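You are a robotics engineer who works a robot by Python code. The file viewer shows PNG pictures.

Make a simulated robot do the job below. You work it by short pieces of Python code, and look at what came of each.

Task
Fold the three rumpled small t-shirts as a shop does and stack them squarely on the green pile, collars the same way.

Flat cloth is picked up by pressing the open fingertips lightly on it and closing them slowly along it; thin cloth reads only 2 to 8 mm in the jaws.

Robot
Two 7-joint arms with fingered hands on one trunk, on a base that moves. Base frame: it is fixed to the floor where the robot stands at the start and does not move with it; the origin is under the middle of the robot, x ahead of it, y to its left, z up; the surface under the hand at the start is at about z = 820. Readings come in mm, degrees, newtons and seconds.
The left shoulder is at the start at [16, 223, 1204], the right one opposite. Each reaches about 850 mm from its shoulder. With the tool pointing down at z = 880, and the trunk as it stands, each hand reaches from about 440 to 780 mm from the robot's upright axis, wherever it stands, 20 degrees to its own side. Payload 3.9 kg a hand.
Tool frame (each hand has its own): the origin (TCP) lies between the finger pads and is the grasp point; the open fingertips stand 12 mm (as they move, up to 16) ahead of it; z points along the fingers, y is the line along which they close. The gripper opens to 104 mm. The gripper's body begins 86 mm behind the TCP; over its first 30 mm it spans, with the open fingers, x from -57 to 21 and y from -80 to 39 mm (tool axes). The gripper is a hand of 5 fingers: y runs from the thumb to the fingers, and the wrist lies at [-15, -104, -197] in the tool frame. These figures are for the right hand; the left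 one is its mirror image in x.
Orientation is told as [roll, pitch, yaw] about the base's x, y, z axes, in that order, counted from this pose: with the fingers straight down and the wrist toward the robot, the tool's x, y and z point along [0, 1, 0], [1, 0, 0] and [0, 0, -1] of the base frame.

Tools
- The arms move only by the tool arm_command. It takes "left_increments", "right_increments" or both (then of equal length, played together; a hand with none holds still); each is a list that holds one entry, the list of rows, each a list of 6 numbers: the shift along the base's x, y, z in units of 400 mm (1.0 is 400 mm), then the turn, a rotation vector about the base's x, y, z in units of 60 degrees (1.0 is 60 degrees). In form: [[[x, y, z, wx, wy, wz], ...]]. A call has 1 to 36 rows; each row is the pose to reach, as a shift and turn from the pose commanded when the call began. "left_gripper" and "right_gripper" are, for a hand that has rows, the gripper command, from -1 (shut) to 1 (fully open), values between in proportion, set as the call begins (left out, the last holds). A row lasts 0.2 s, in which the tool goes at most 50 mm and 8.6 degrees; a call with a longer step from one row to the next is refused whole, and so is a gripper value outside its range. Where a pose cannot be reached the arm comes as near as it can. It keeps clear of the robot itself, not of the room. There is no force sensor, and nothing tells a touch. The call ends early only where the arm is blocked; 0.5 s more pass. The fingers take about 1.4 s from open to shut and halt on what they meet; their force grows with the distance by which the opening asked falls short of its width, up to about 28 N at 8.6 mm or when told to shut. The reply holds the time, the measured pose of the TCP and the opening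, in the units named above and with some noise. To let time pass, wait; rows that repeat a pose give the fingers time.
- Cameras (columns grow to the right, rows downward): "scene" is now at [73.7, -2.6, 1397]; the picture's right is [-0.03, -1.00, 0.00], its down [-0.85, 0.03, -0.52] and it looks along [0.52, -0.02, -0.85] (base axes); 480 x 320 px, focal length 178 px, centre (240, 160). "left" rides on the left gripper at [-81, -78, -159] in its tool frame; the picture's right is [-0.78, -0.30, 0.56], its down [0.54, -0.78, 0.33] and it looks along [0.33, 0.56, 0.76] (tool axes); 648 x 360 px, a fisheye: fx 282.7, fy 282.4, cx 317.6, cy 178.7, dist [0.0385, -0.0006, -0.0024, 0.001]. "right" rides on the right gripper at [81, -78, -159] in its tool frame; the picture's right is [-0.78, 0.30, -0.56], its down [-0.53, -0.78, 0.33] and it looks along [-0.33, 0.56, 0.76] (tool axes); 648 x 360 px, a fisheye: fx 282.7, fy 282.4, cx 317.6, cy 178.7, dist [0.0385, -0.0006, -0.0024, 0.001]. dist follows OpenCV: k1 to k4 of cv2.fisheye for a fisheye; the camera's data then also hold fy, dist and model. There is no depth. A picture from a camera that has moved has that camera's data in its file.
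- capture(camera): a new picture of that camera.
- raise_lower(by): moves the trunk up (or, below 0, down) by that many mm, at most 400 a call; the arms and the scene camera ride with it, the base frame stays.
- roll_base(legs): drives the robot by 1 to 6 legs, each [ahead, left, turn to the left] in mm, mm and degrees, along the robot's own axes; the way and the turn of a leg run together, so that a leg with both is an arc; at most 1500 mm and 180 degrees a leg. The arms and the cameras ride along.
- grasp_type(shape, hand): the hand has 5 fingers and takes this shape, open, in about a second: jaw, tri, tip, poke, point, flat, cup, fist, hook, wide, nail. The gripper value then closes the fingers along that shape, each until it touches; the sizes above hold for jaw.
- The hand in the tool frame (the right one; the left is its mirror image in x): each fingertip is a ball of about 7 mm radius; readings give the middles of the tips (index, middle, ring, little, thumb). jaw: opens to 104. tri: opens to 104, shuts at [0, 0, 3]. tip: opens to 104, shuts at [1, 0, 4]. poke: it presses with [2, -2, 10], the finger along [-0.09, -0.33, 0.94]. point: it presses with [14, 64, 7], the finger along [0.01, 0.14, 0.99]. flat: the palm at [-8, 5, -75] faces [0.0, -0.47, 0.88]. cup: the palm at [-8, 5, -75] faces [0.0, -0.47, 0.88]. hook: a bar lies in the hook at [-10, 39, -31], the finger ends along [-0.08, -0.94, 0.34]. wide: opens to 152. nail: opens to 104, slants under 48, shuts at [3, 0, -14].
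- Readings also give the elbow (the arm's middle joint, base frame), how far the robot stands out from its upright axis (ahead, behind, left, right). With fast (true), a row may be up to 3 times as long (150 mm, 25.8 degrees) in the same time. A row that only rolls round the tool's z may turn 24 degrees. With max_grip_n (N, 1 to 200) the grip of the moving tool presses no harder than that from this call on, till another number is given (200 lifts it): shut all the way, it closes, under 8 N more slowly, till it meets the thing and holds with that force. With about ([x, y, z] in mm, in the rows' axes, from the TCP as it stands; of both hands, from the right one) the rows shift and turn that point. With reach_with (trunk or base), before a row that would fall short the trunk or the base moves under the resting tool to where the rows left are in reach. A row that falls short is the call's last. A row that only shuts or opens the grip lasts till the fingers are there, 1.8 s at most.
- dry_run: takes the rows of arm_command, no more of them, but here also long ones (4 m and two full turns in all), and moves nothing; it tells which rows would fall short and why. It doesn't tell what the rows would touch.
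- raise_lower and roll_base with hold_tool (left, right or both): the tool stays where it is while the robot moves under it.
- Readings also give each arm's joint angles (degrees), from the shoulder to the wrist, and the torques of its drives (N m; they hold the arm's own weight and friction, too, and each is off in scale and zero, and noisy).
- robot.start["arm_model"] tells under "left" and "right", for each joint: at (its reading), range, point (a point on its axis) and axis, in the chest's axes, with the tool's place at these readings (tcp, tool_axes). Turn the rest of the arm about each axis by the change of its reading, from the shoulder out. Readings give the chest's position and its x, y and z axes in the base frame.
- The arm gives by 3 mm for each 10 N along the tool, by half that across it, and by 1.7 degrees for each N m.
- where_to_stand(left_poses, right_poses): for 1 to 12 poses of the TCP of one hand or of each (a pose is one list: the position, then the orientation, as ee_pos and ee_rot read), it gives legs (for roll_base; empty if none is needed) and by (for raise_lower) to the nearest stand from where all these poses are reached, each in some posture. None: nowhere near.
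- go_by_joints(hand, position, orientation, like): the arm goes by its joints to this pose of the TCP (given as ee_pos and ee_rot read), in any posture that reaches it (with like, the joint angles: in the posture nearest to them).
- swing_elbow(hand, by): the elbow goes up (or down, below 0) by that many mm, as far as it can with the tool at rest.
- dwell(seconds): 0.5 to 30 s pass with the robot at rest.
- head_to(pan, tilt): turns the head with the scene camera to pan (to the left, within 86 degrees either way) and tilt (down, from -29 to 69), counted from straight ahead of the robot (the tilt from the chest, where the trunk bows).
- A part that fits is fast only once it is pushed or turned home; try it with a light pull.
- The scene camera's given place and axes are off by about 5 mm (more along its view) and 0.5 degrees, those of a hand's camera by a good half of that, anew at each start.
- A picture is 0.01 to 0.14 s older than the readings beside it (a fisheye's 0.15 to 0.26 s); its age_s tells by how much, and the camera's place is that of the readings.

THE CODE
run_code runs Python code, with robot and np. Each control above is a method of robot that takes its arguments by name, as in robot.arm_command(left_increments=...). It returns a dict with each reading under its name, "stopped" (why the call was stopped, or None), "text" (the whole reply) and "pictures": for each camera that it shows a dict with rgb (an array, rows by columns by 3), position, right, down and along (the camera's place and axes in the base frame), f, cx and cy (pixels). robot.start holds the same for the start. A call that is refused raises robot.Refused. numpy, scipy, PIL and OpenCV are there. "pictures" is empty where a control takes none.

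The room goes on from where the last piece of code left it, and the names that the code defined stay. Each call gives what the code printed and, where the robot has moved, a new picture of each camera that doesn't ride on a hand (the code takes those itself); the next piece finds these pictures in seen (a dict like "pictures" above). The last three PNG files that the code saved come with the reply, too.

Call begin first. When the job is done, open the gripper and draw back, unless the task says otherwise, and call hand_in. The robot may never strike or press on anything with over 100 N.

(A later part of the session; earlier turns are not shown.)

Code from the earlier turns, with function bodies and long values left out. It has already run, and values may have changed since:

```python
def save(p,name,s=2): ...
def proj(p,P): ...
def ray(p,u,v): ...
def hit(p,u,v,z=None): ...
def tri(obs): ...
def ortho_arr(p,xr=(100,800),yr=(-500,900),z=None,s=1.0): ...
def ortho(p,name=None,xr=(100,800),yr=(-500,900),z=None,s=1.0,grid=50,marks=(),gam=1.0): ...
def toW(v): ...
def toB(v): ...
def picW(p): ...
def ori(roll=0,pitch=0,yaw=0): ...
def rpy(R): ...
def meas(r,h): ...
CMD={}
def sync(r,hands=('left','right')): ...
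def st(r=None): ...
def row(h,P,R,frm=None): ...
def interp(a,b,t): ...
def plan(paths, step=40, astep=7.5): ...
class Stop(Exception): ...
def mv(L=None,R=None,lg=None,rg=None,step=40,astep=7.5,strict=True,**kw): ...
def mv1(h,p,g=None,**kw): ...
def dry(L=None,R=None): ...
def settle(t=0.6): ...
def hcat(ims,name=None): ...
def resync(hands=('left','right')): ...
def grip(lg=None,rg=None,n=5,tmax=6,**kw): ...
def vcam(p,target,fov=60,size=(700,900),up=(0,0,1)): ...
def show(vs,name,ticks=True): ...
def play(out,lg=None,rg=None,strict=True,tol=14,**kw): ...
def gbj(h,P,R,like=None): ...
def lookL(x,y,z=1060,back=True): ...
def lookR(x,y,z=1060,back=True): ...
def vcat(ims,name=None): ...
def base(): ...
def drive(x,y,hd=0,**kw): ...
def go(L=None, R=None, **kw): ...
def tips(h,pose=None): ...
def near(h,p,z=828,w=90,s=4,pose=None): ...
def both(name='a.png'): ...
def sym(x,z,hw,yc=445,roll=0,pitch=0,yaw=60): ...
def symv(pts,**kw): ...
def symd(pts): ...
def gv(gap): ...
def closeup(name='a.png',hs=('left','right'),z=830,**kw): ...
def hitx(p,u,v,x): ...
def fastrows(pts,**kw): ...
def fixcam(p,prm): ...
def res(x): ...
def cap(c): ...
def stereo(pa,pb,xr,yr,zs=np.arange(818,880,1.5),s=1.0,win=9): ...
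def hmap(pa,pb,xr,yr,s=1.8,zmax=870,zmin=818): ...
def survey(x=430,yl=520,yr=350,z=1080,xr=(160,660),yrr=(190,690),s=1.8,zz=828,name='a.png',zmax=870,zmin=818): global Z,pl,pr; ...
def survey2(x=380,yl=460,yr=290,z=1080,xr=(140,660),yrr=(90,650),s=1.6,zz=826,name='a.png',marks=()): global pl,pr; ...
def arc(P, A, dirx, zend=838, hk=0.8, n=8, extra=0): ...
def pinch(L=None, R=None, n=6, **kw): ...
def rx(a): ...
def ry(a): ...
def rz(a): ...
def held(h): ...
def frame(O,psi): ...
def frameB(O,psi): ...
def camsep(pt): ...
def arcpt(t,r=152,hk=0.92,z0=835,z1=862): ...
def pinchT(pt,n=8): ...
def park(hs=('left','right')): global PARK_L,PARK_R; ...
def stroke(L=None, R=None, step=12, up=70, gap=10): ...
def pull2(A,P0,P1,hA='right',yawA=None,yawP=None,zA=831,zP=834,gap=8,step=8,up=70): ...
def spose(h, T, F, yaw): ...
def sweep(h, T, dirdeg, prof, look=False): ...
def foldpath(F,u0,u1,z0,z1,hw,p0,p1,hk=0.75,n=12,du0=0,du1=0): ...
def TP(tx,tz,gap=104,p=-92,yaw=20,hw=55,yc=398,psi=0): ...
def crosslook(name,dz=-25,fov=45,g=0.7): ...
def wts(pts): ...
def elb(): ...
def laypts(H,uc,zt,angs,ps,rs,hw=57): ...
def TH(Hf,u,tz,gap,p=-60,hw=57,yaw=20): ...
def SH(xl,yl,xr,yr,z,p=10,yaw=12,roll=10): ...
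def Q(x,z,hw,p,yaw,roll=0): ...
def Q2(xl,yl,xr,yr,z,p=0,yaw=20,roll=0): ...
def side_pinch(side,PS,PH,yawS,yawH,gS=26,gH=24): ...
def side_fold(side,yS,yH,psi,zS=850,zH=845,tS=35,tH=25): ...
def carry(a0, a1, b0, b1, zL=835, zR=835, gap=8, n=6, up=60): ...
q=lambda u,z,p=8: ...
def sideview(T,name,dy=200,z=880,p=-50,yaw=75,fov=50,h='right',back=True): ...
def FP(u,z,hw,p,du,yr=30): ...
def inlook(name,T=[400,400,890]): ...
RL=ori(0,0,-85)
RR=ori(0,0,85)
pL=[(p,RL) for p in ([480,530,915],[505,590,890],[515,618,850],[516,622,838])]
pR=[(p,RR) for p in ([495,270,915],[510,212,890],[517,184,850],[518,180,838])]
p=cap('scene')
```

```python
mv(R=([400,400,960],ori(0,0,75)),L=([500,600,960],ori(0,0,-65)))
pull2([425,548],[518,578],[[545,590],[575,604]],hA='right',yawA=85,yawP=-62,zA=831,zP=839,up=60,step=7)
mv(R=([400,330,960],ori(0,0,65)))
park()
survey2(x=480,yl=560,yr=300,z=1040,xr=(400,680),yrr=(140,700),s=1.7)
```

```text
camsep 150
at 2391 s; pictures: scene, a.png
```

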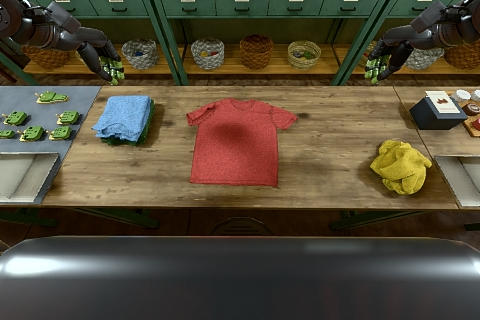

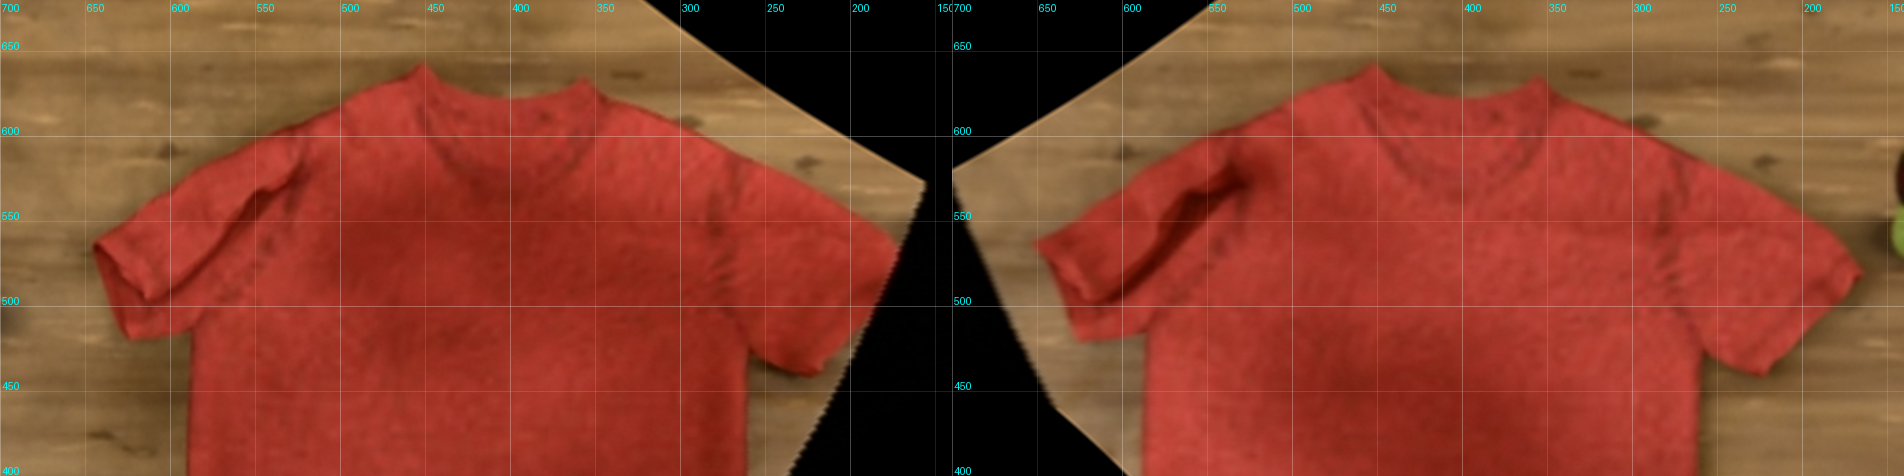

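```python
mv(R=([400,400,960],ori(0,0,75)),L=([500,600,960],ori(0,0,-65)))
pull2([425,555],[500,598],[[535,610],[578,630]],hA='right',yawA=85,yawP=-58,zA=831,zP=836.5,up=60,step=7)
mv(R=([400,330,960],ori(0,0,65)))
park()
survey2(x=420,yl=540,yr=300,z=1080,xr=(180,680),yrr=(140,700),s=1.7)
```

```text
camsep 147
at 2418 s; pictures: scene, a.png
```

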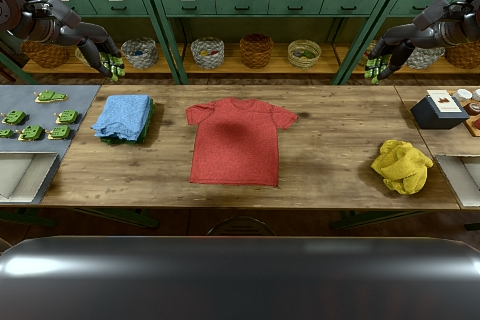

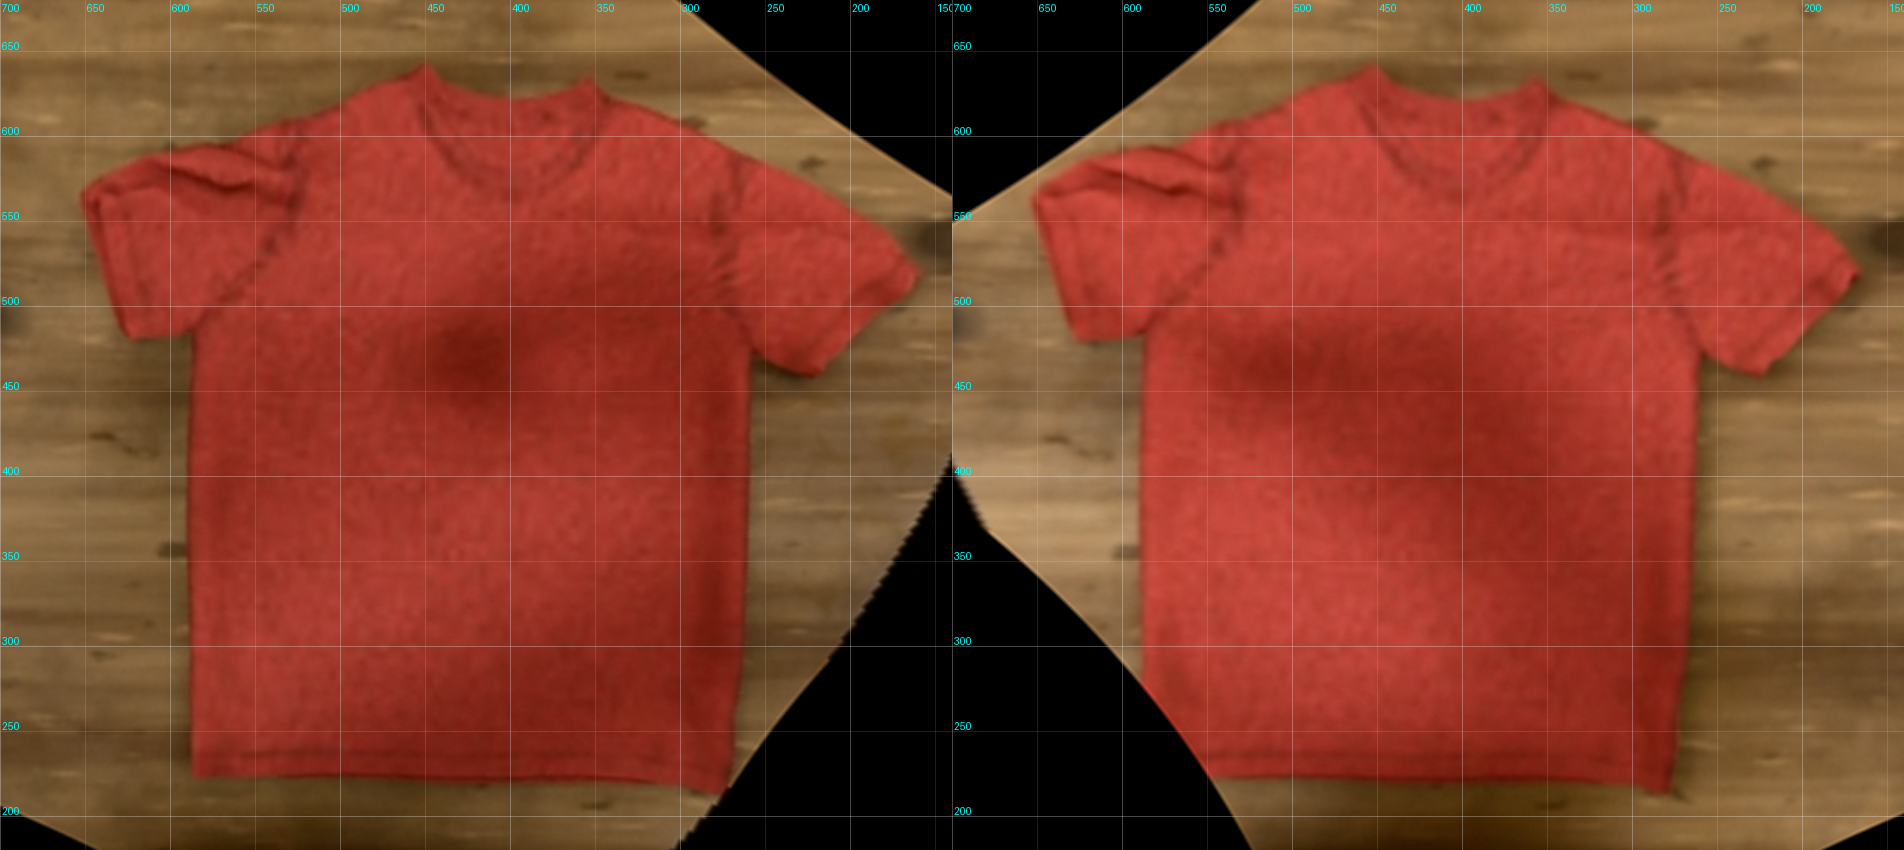

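```python
RL=ori(0,0,0); RR=ori(0,0,-22)
drive(-45,415,0)
print(dry(L=[([560,624,900],RL),([560,624,831],RL)],R=[([528,194,900],RR),([528,194,831],RR)])['text'][:120])
mv(L=([560,624,940],RL),R=([528,194,940],RR),lg=gv(34),rg=gv(34))
go(L=([560,624,868],RL),R=([528,194,868],RR))
mv(L=([560,624,830.5],RL),R=([528,194,830.5],RR),step=10); settle(0.5)
closeup('b.png',z=826,w=100,s=4)
pinch(L=[555,624,830.5],R=[523,196,830.5],n=4)
mv(L=([555,620,852],RL),R=([523,200,852],RR),step=8)
closeup('a.png',z=840,w=120,s=3.3); print(held('left'),held('right'))
```

```text
base [-4.880e+01  4.217e+02  2.000e-01]
every row is in reach
left fingertips at the last pose, as now bent (base frame): [[522.0, 662.0, 827.0], [521.0, 679.0,
gaps 0.0 0.0 t 2429.5
12.9 15.6
at 2431 s; pictures: scene, b.png, a.png
```

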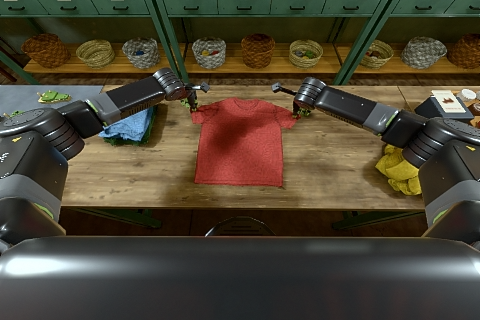

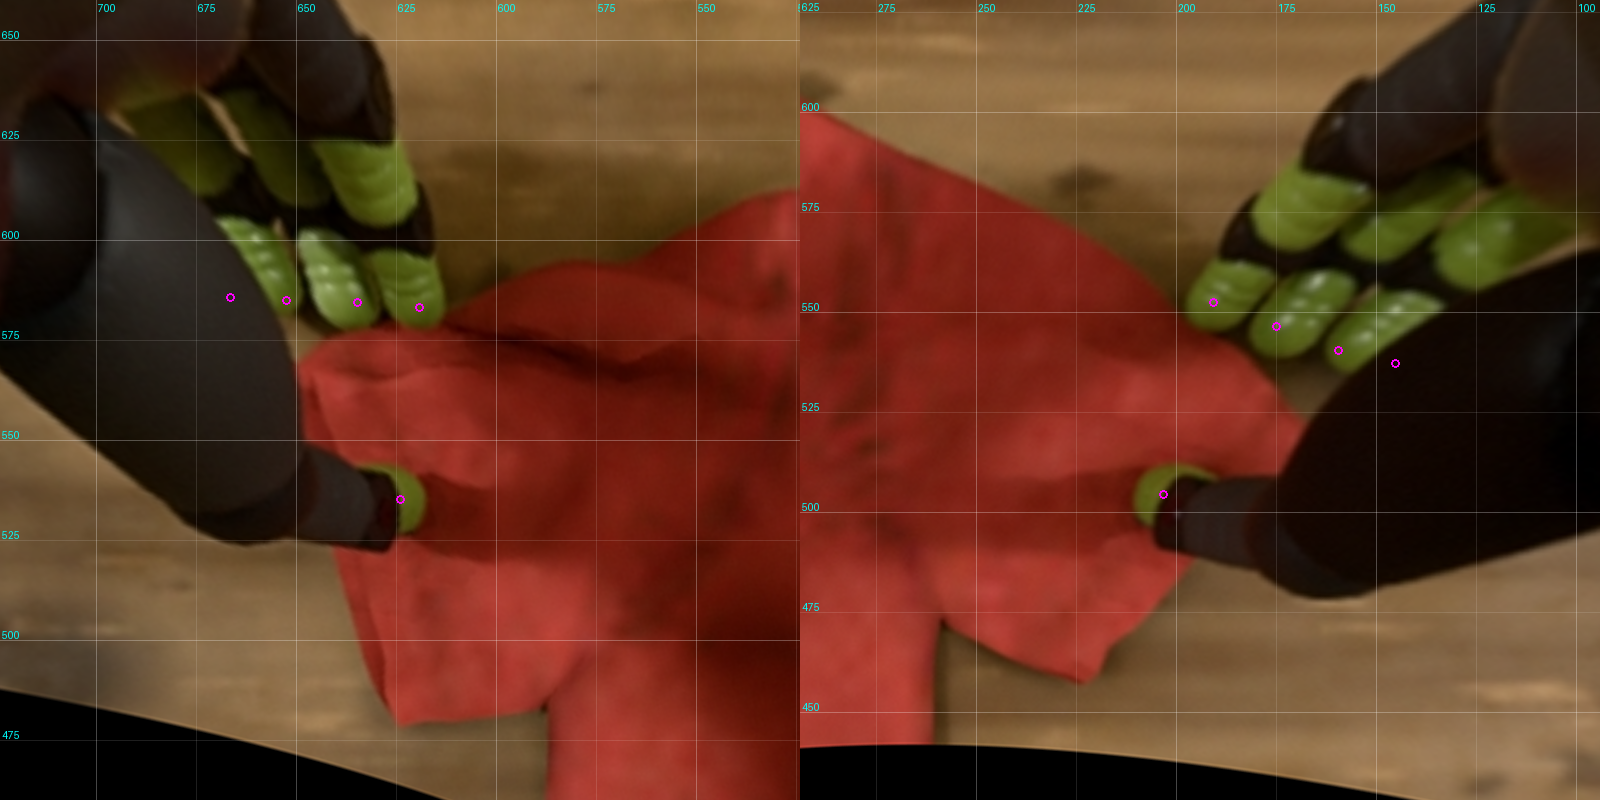

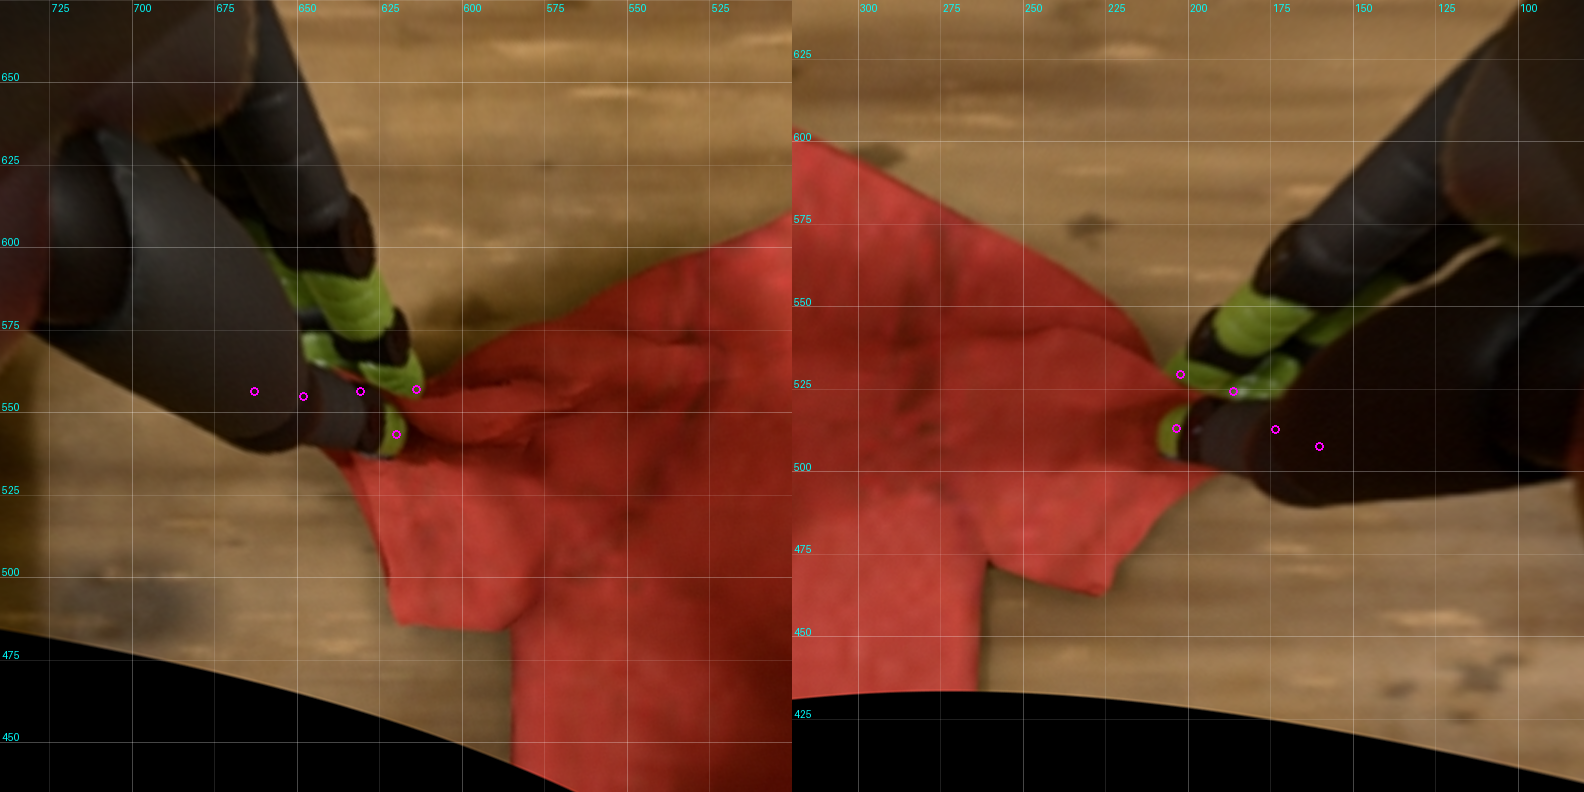

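```python
def flip(h,yline,psi,roll=45,zend=843):
    sg=1 if h=='left' else -1; P,Rr=CMD[h]; d=[np.cos(np.radians(psi)),np.sin(np.radians(psi))]
    a=arc(P,[P[0],yline],d,zend=zend,hk=0.95); pth=[]
    for i in range(8):
        if i<3: a[i][2]=max(a[i][2],P[2])
        pth.append((a[i],rx(sg*roll*(i+1)/8)@Rr))
    t=dry(**{'L' if h=='left' else 'R':pth})['text']; print(np.round(a[-1]),t[:150])
    if not t.startswith('every'): return False
    mv1(h,pth,step=15); settle(0.5)
    grip(**{'lg' if h=='left' else 'rg':gv(30)})
    P,R2=CMD[h]
    mv1(h,[(P+[0,-sg*15,8],None),(P+[0,-sg*25,40],None),(P+[0,0,110],Rr)],step=12)
    return True
mv(R=([523,192,845],None),step=8)
print(camsep((([548,528,843],rx(45)@RL),CMD['right'])))
```

```text
123
at 2432 s; pictures: scene
```

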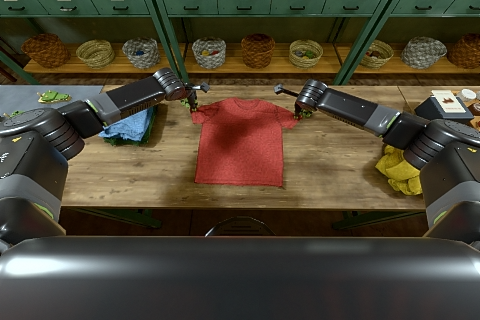

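```python
ok=flip('left',575,-6)
if ok:
    park(('left',))
    ok=flip('right',252,-5)
    if ok:
        park()
        survey2(x=460,yl=540,yr=300,z=1050,xr=(400,680),yrr=(200,640),s=2.1,zz=830)
```

```text
[546. 531. 843.] every row is in reach
left fingertips at the last pose, as now bent (base frame): [[504.0, 568.0, 838.0], [503.0, 582.0, 848.0], [500.0, 590.0, 864.0]
gaps 18.6 0.0 t 2440.7
[533. 311. 843.] every row is in reach
right fingertips at the last pose, as now bent (base frame): [[514.0, 350.0, 838.0], [509.0, 339.0, 849.0], [498.0, 332.0, 862.0
gaps 28.9 24.7 t 2453.9
at 2467 s; pictures: scene, a.png
```

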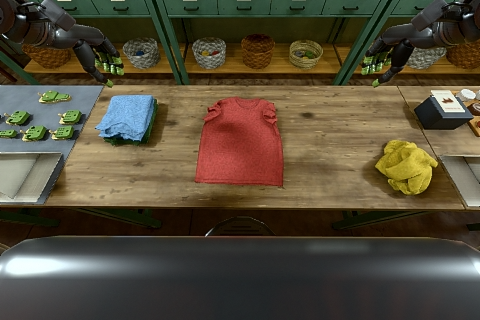

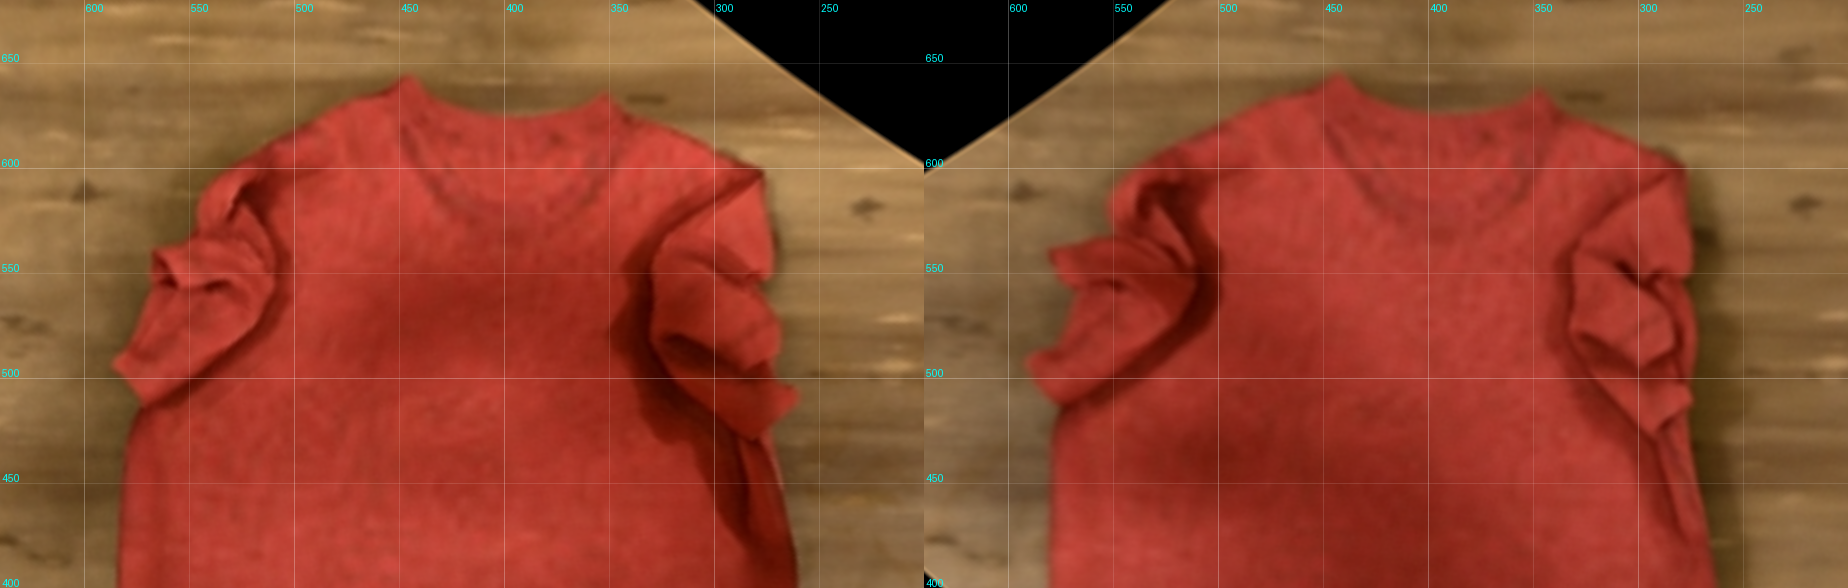

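```python
mv(R=([400,400,960],ori(0,0,75)),L=([500,600,960],ori(0,0,-65)))
pull2([425,562],[514,596],[[516,540],[522,462]],hA='right',yawA=85,yawP=-72,zA=831,zP=845,up=60,step=7)
mv(R=([430,330,980],ori(0,0,70)))
mv(R=([500,220,960],ori(0,0,70)),L=([410,420,960],ori(0,0,-75)))
p=cap('scene'); ortho(p,'b.png',xr=(400,680),yr=(200,640),z=830,s=2)
pull2([405,290],[502,250],[[504,310],[510,385]],hA='left',yawA=-85,yawP=72,zA=832,zP=846,up=60,step=7)
mv(L=([430,500,980],ori(0,0,-70)))
park()
survey2(x=460,yl=540,yr=300,z=1050,xr=(400,680),yrr=(200,640),s=2.1,zz=830)
```

```text
camsep 171
camsep 180
at 2514 s; pictures: scene, b.png, a.png
```

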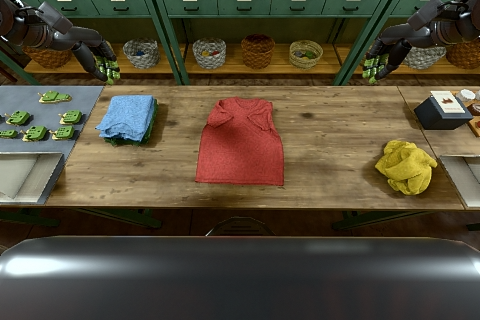

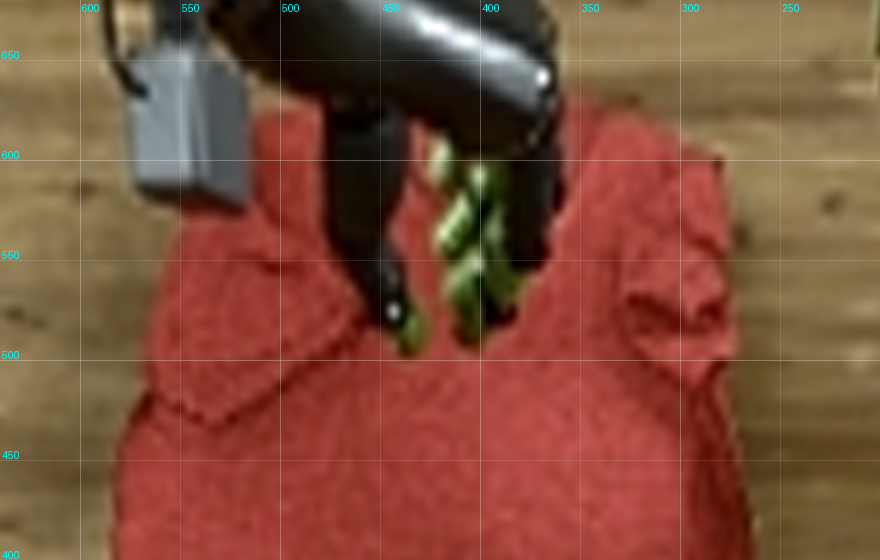

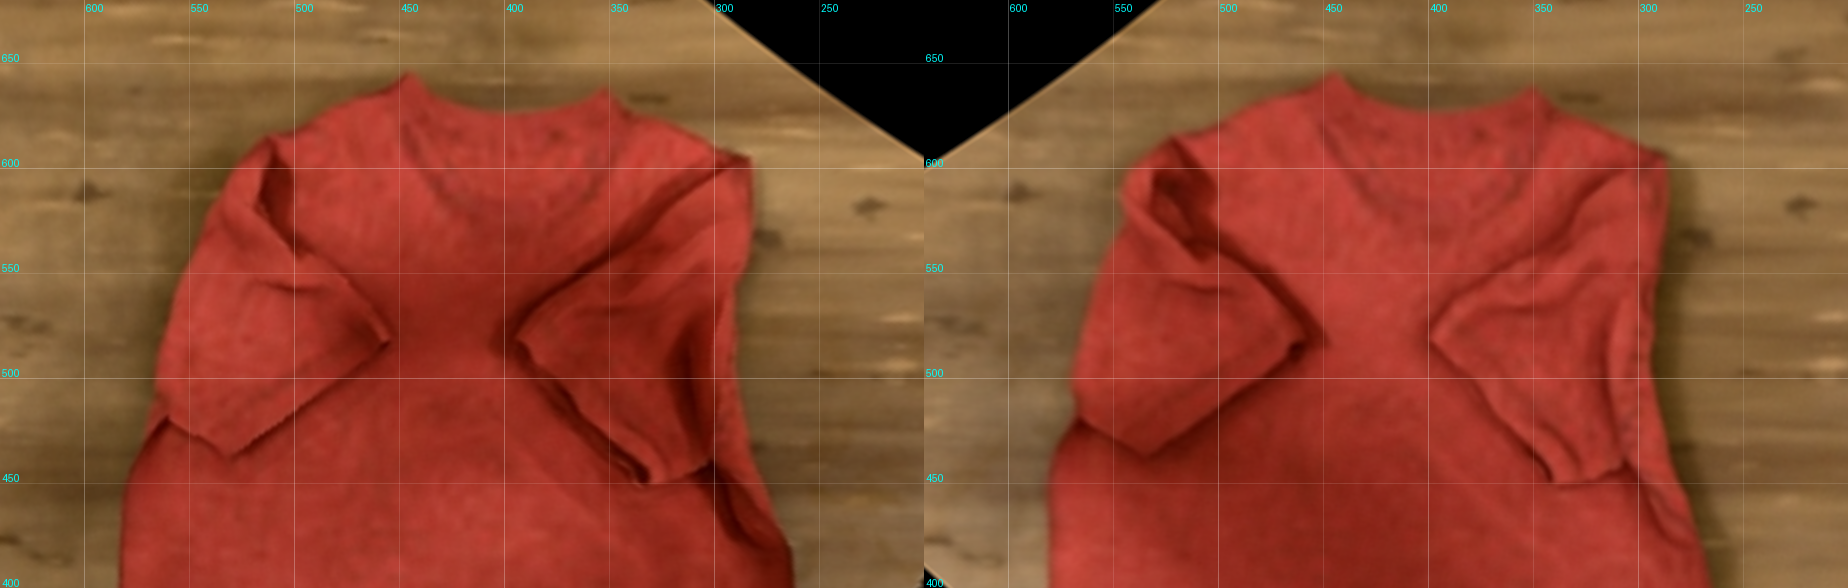

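```python
pull2([440,450],[512,335],[508,262],hA='left',yawA=-75,yawP=70,zA=831,zP=838,up=60,step=7)
mv(L=([480,520,950],ori(0,0,-70)),R=([450,330,950],ori(0,0,70)))
pull2([440,400],[512,522],[520,560],hA='right',yawA=75,yawP=-70,zA=831,zP=838,up=60,step=7)
park()
survey2(x=420,yl=540,yr=300,z=1080,xr=(180,680),yrr=(200,640),s=1.9,zz=828)
```

```text
camsep 225
camsep 232
at 2546 s; pictures: scene, a.png
```

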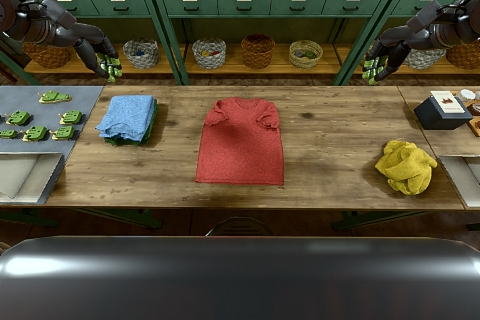

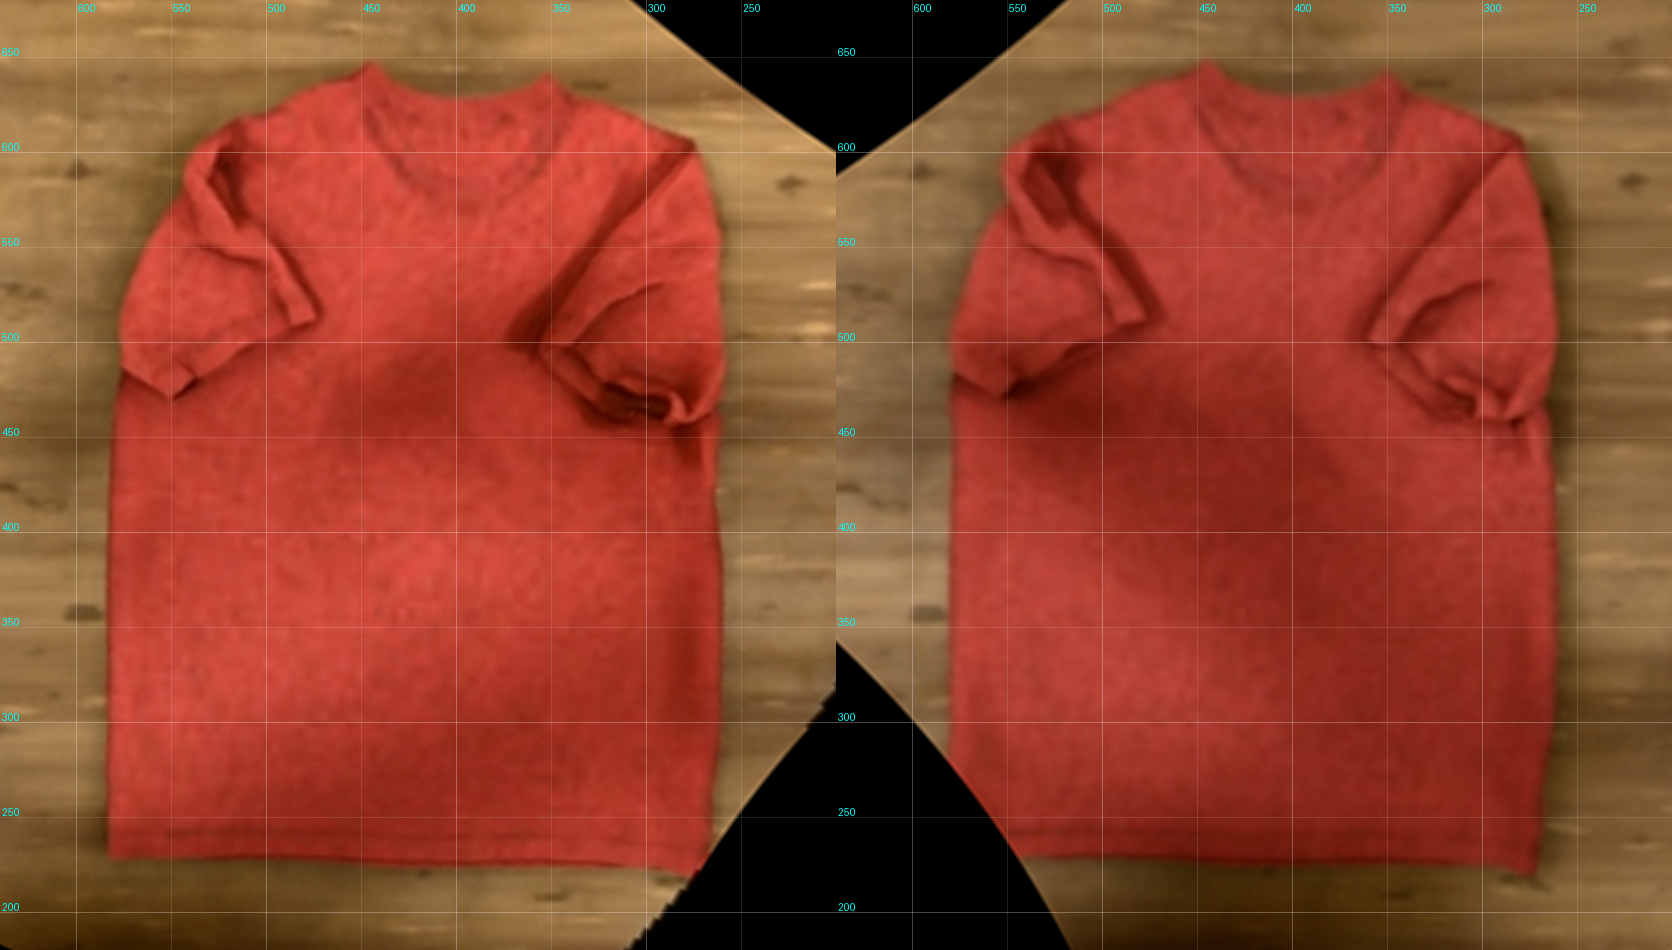

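```python
side_pinch('L',[510,555],[247,556],-82,88,gS=32,gH=30)
```

```text
gaps 0.1 0.0 t 2558.6
10.8 12.1
left [510.8 546.8 846.7] [ -0.1  -0.1 -81.9] gap 0.1 err [-0.4  1.7  0.2] q [62.0, 25.3, -67.8, 55.0, 97.5, -64.0, -65.9] elb [ 234.  766. 1094.]
right [249.7 545.2 845.1] [-0.3 -0.2 88. ] gap 0.0 err [ 2.9 -0.9 -1.4] q [53.2, 13.8, -85.1, 102.9, 54.3, -56.0, -1.5] elb [ 225.  135. 1040.]
base [-49. 422.] 0.2 chest [ -73.  419. 1232.] t 2560.2 stopped None
at 2560 s; pictures: scene, b.png, a.png
```

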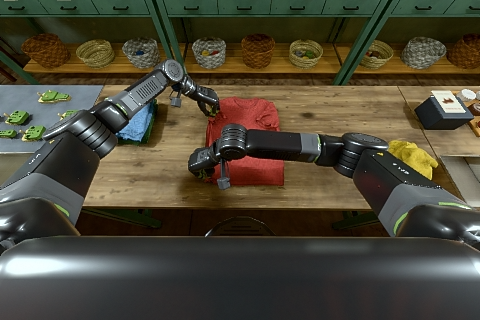

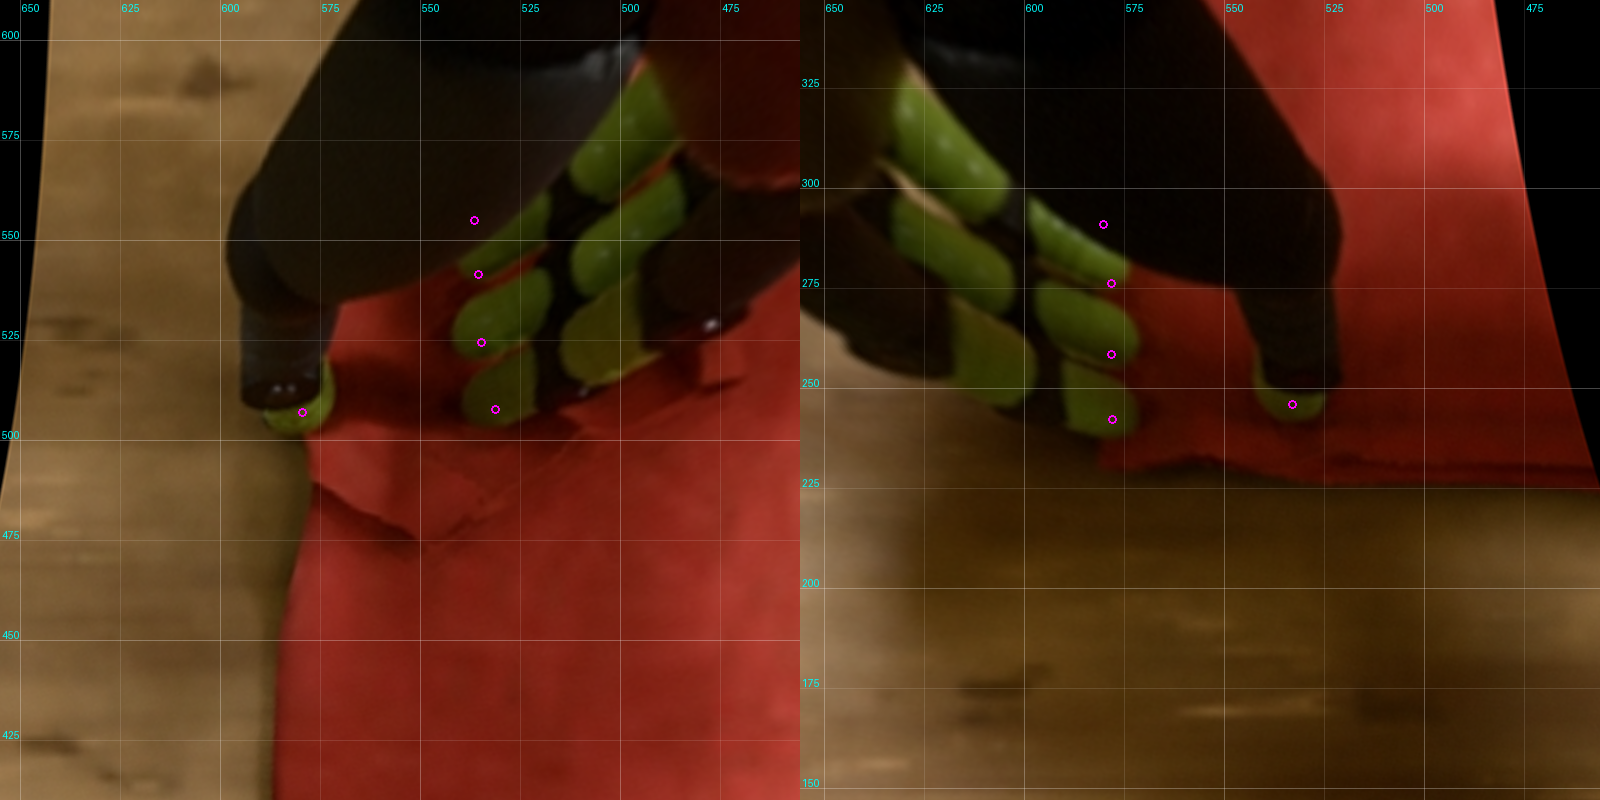

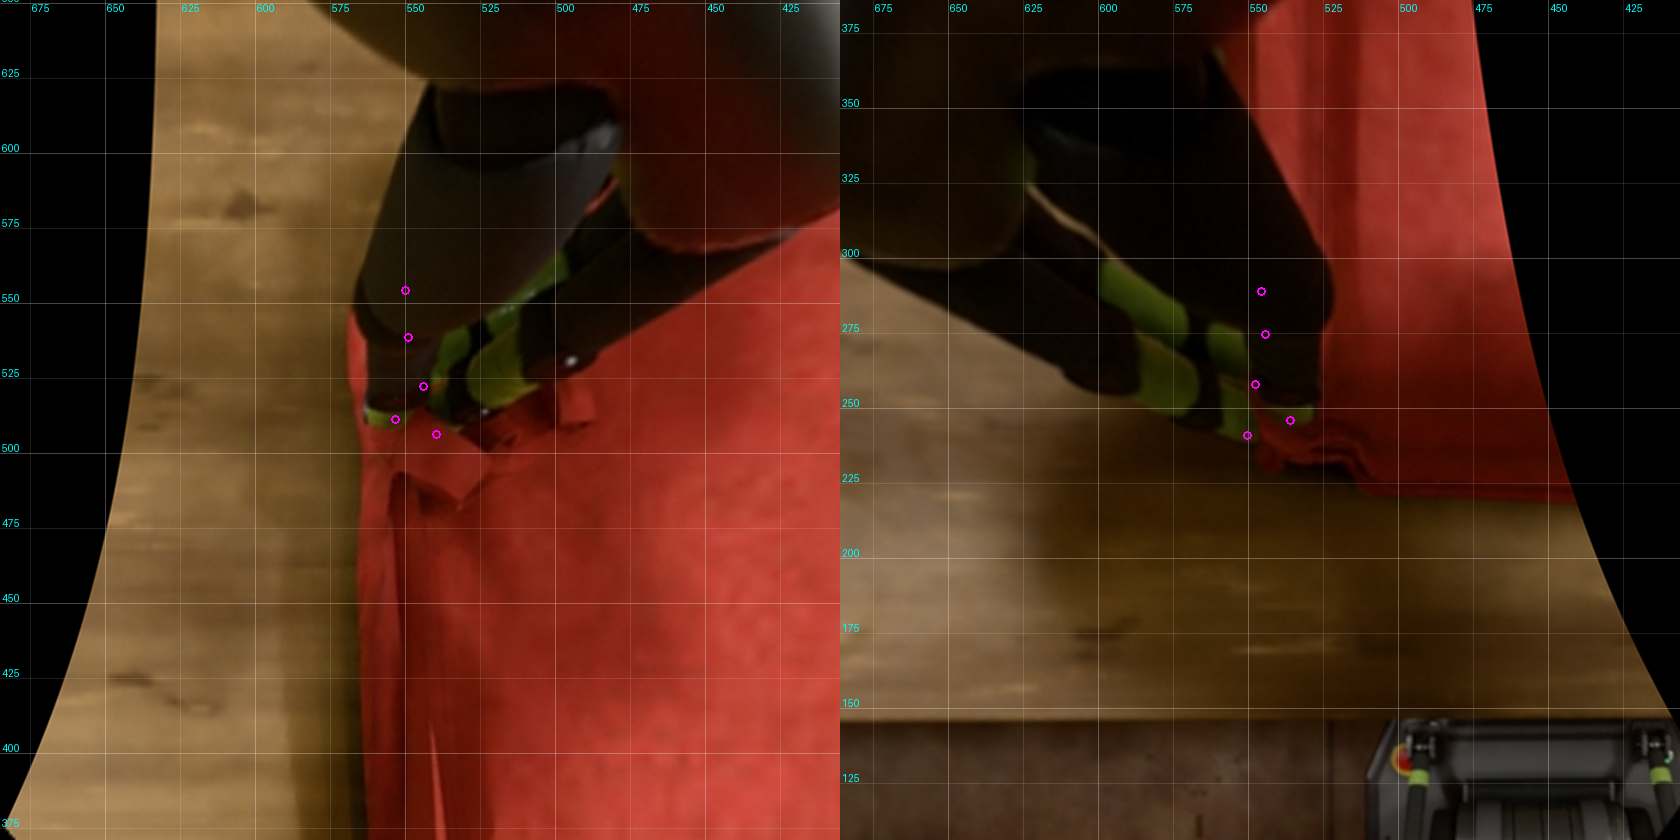

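```python
import inspect
st()
```

```text
left [510.8 546.8 846.7] [ -0.1  -0.1 -81.9] gap 0.1 err [-0.4  1.7  0.2] q [62.0, 25.3, -67.8, 55.0, 97.5, -64.0, -65.9] elb [ 234.  766. 1094.]
right [249.7 545.2 845.1] [-0.3 -0.2 88. ] gap 0.0 err [ 2.9 -0.9 -1.4] q [53.2, 13.8, -85.1, 102.9, 54.3, -56.0, -1.5] elb [ 225.  135. 1040.]
base [-49. 422.] 0.2 chest [ -73.  419. 1232.] t 2560.2 stopped None
at 2560 s; pictures: none, as the robot has not moved
```

```python
side_fold('L',492,520,-3.6)
```

```text
[504. 439. 850.] [243. 494. 845.] every row is in reach
left fingertips at the last pose, as now bent (base frame): [[464.0, 476.0, 843.0], [480.0, 480.0, 847.0], [496.0, 484.0, 853.0], [511.0, 
10.8 11.2
at 2565 s; pictures: scene, a.png, b.png
```

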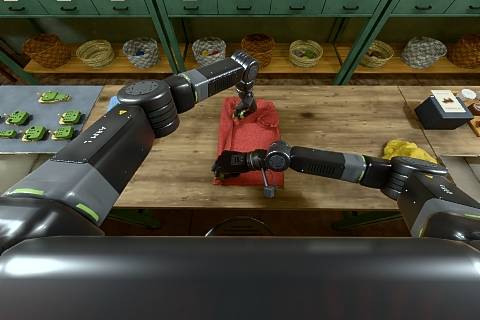

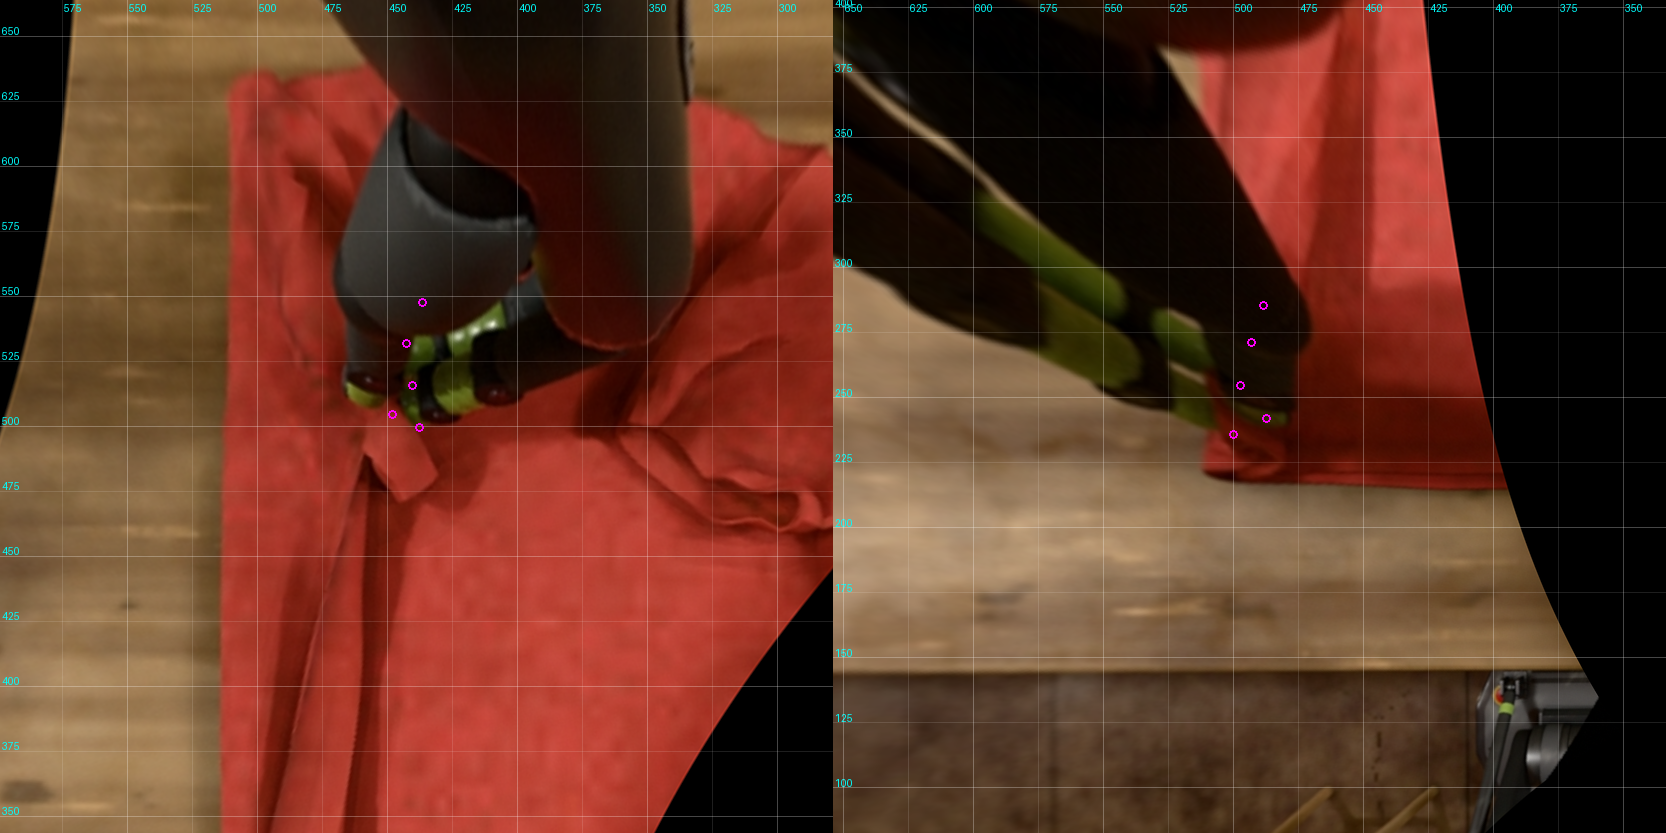

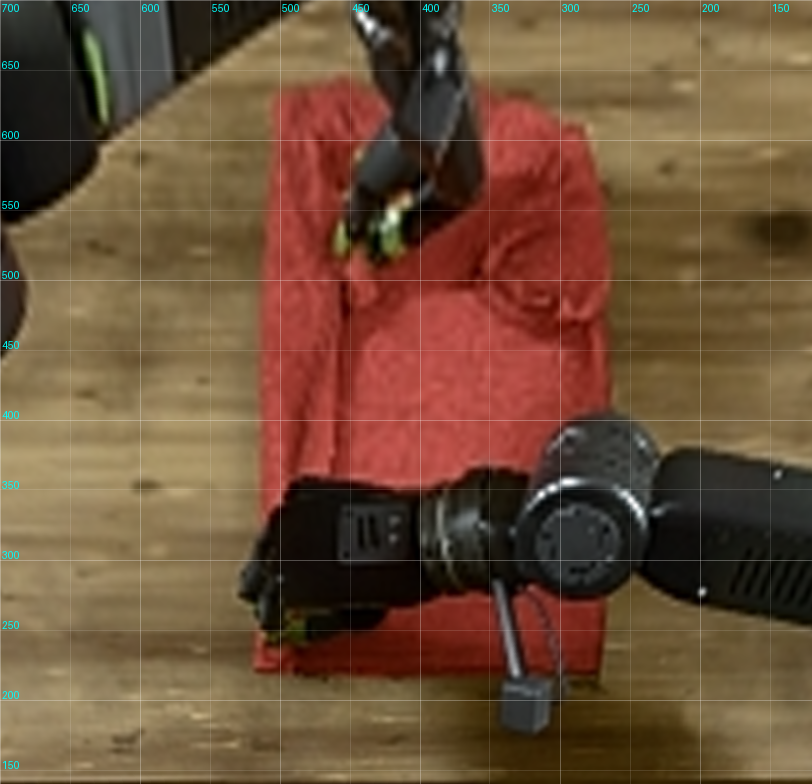

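```python
P,R=CMD['left']
mv(L=[(P+[0,-10,14],R),(P+[0,-24,16],R),(P+[-1,-38,3],R)],step=10); settle(0.6)
closeup('a.png',z=830,w=160,s=2.6); print(held('left'),held('right'))
p=cap('scene'); ortho(p,'b.png',xr=(140,700),yr=(120,700),z=828,s=1.4)
```

```text
10.8 11.2
at 2568 s; pictures: scene, a.png, b.png
```

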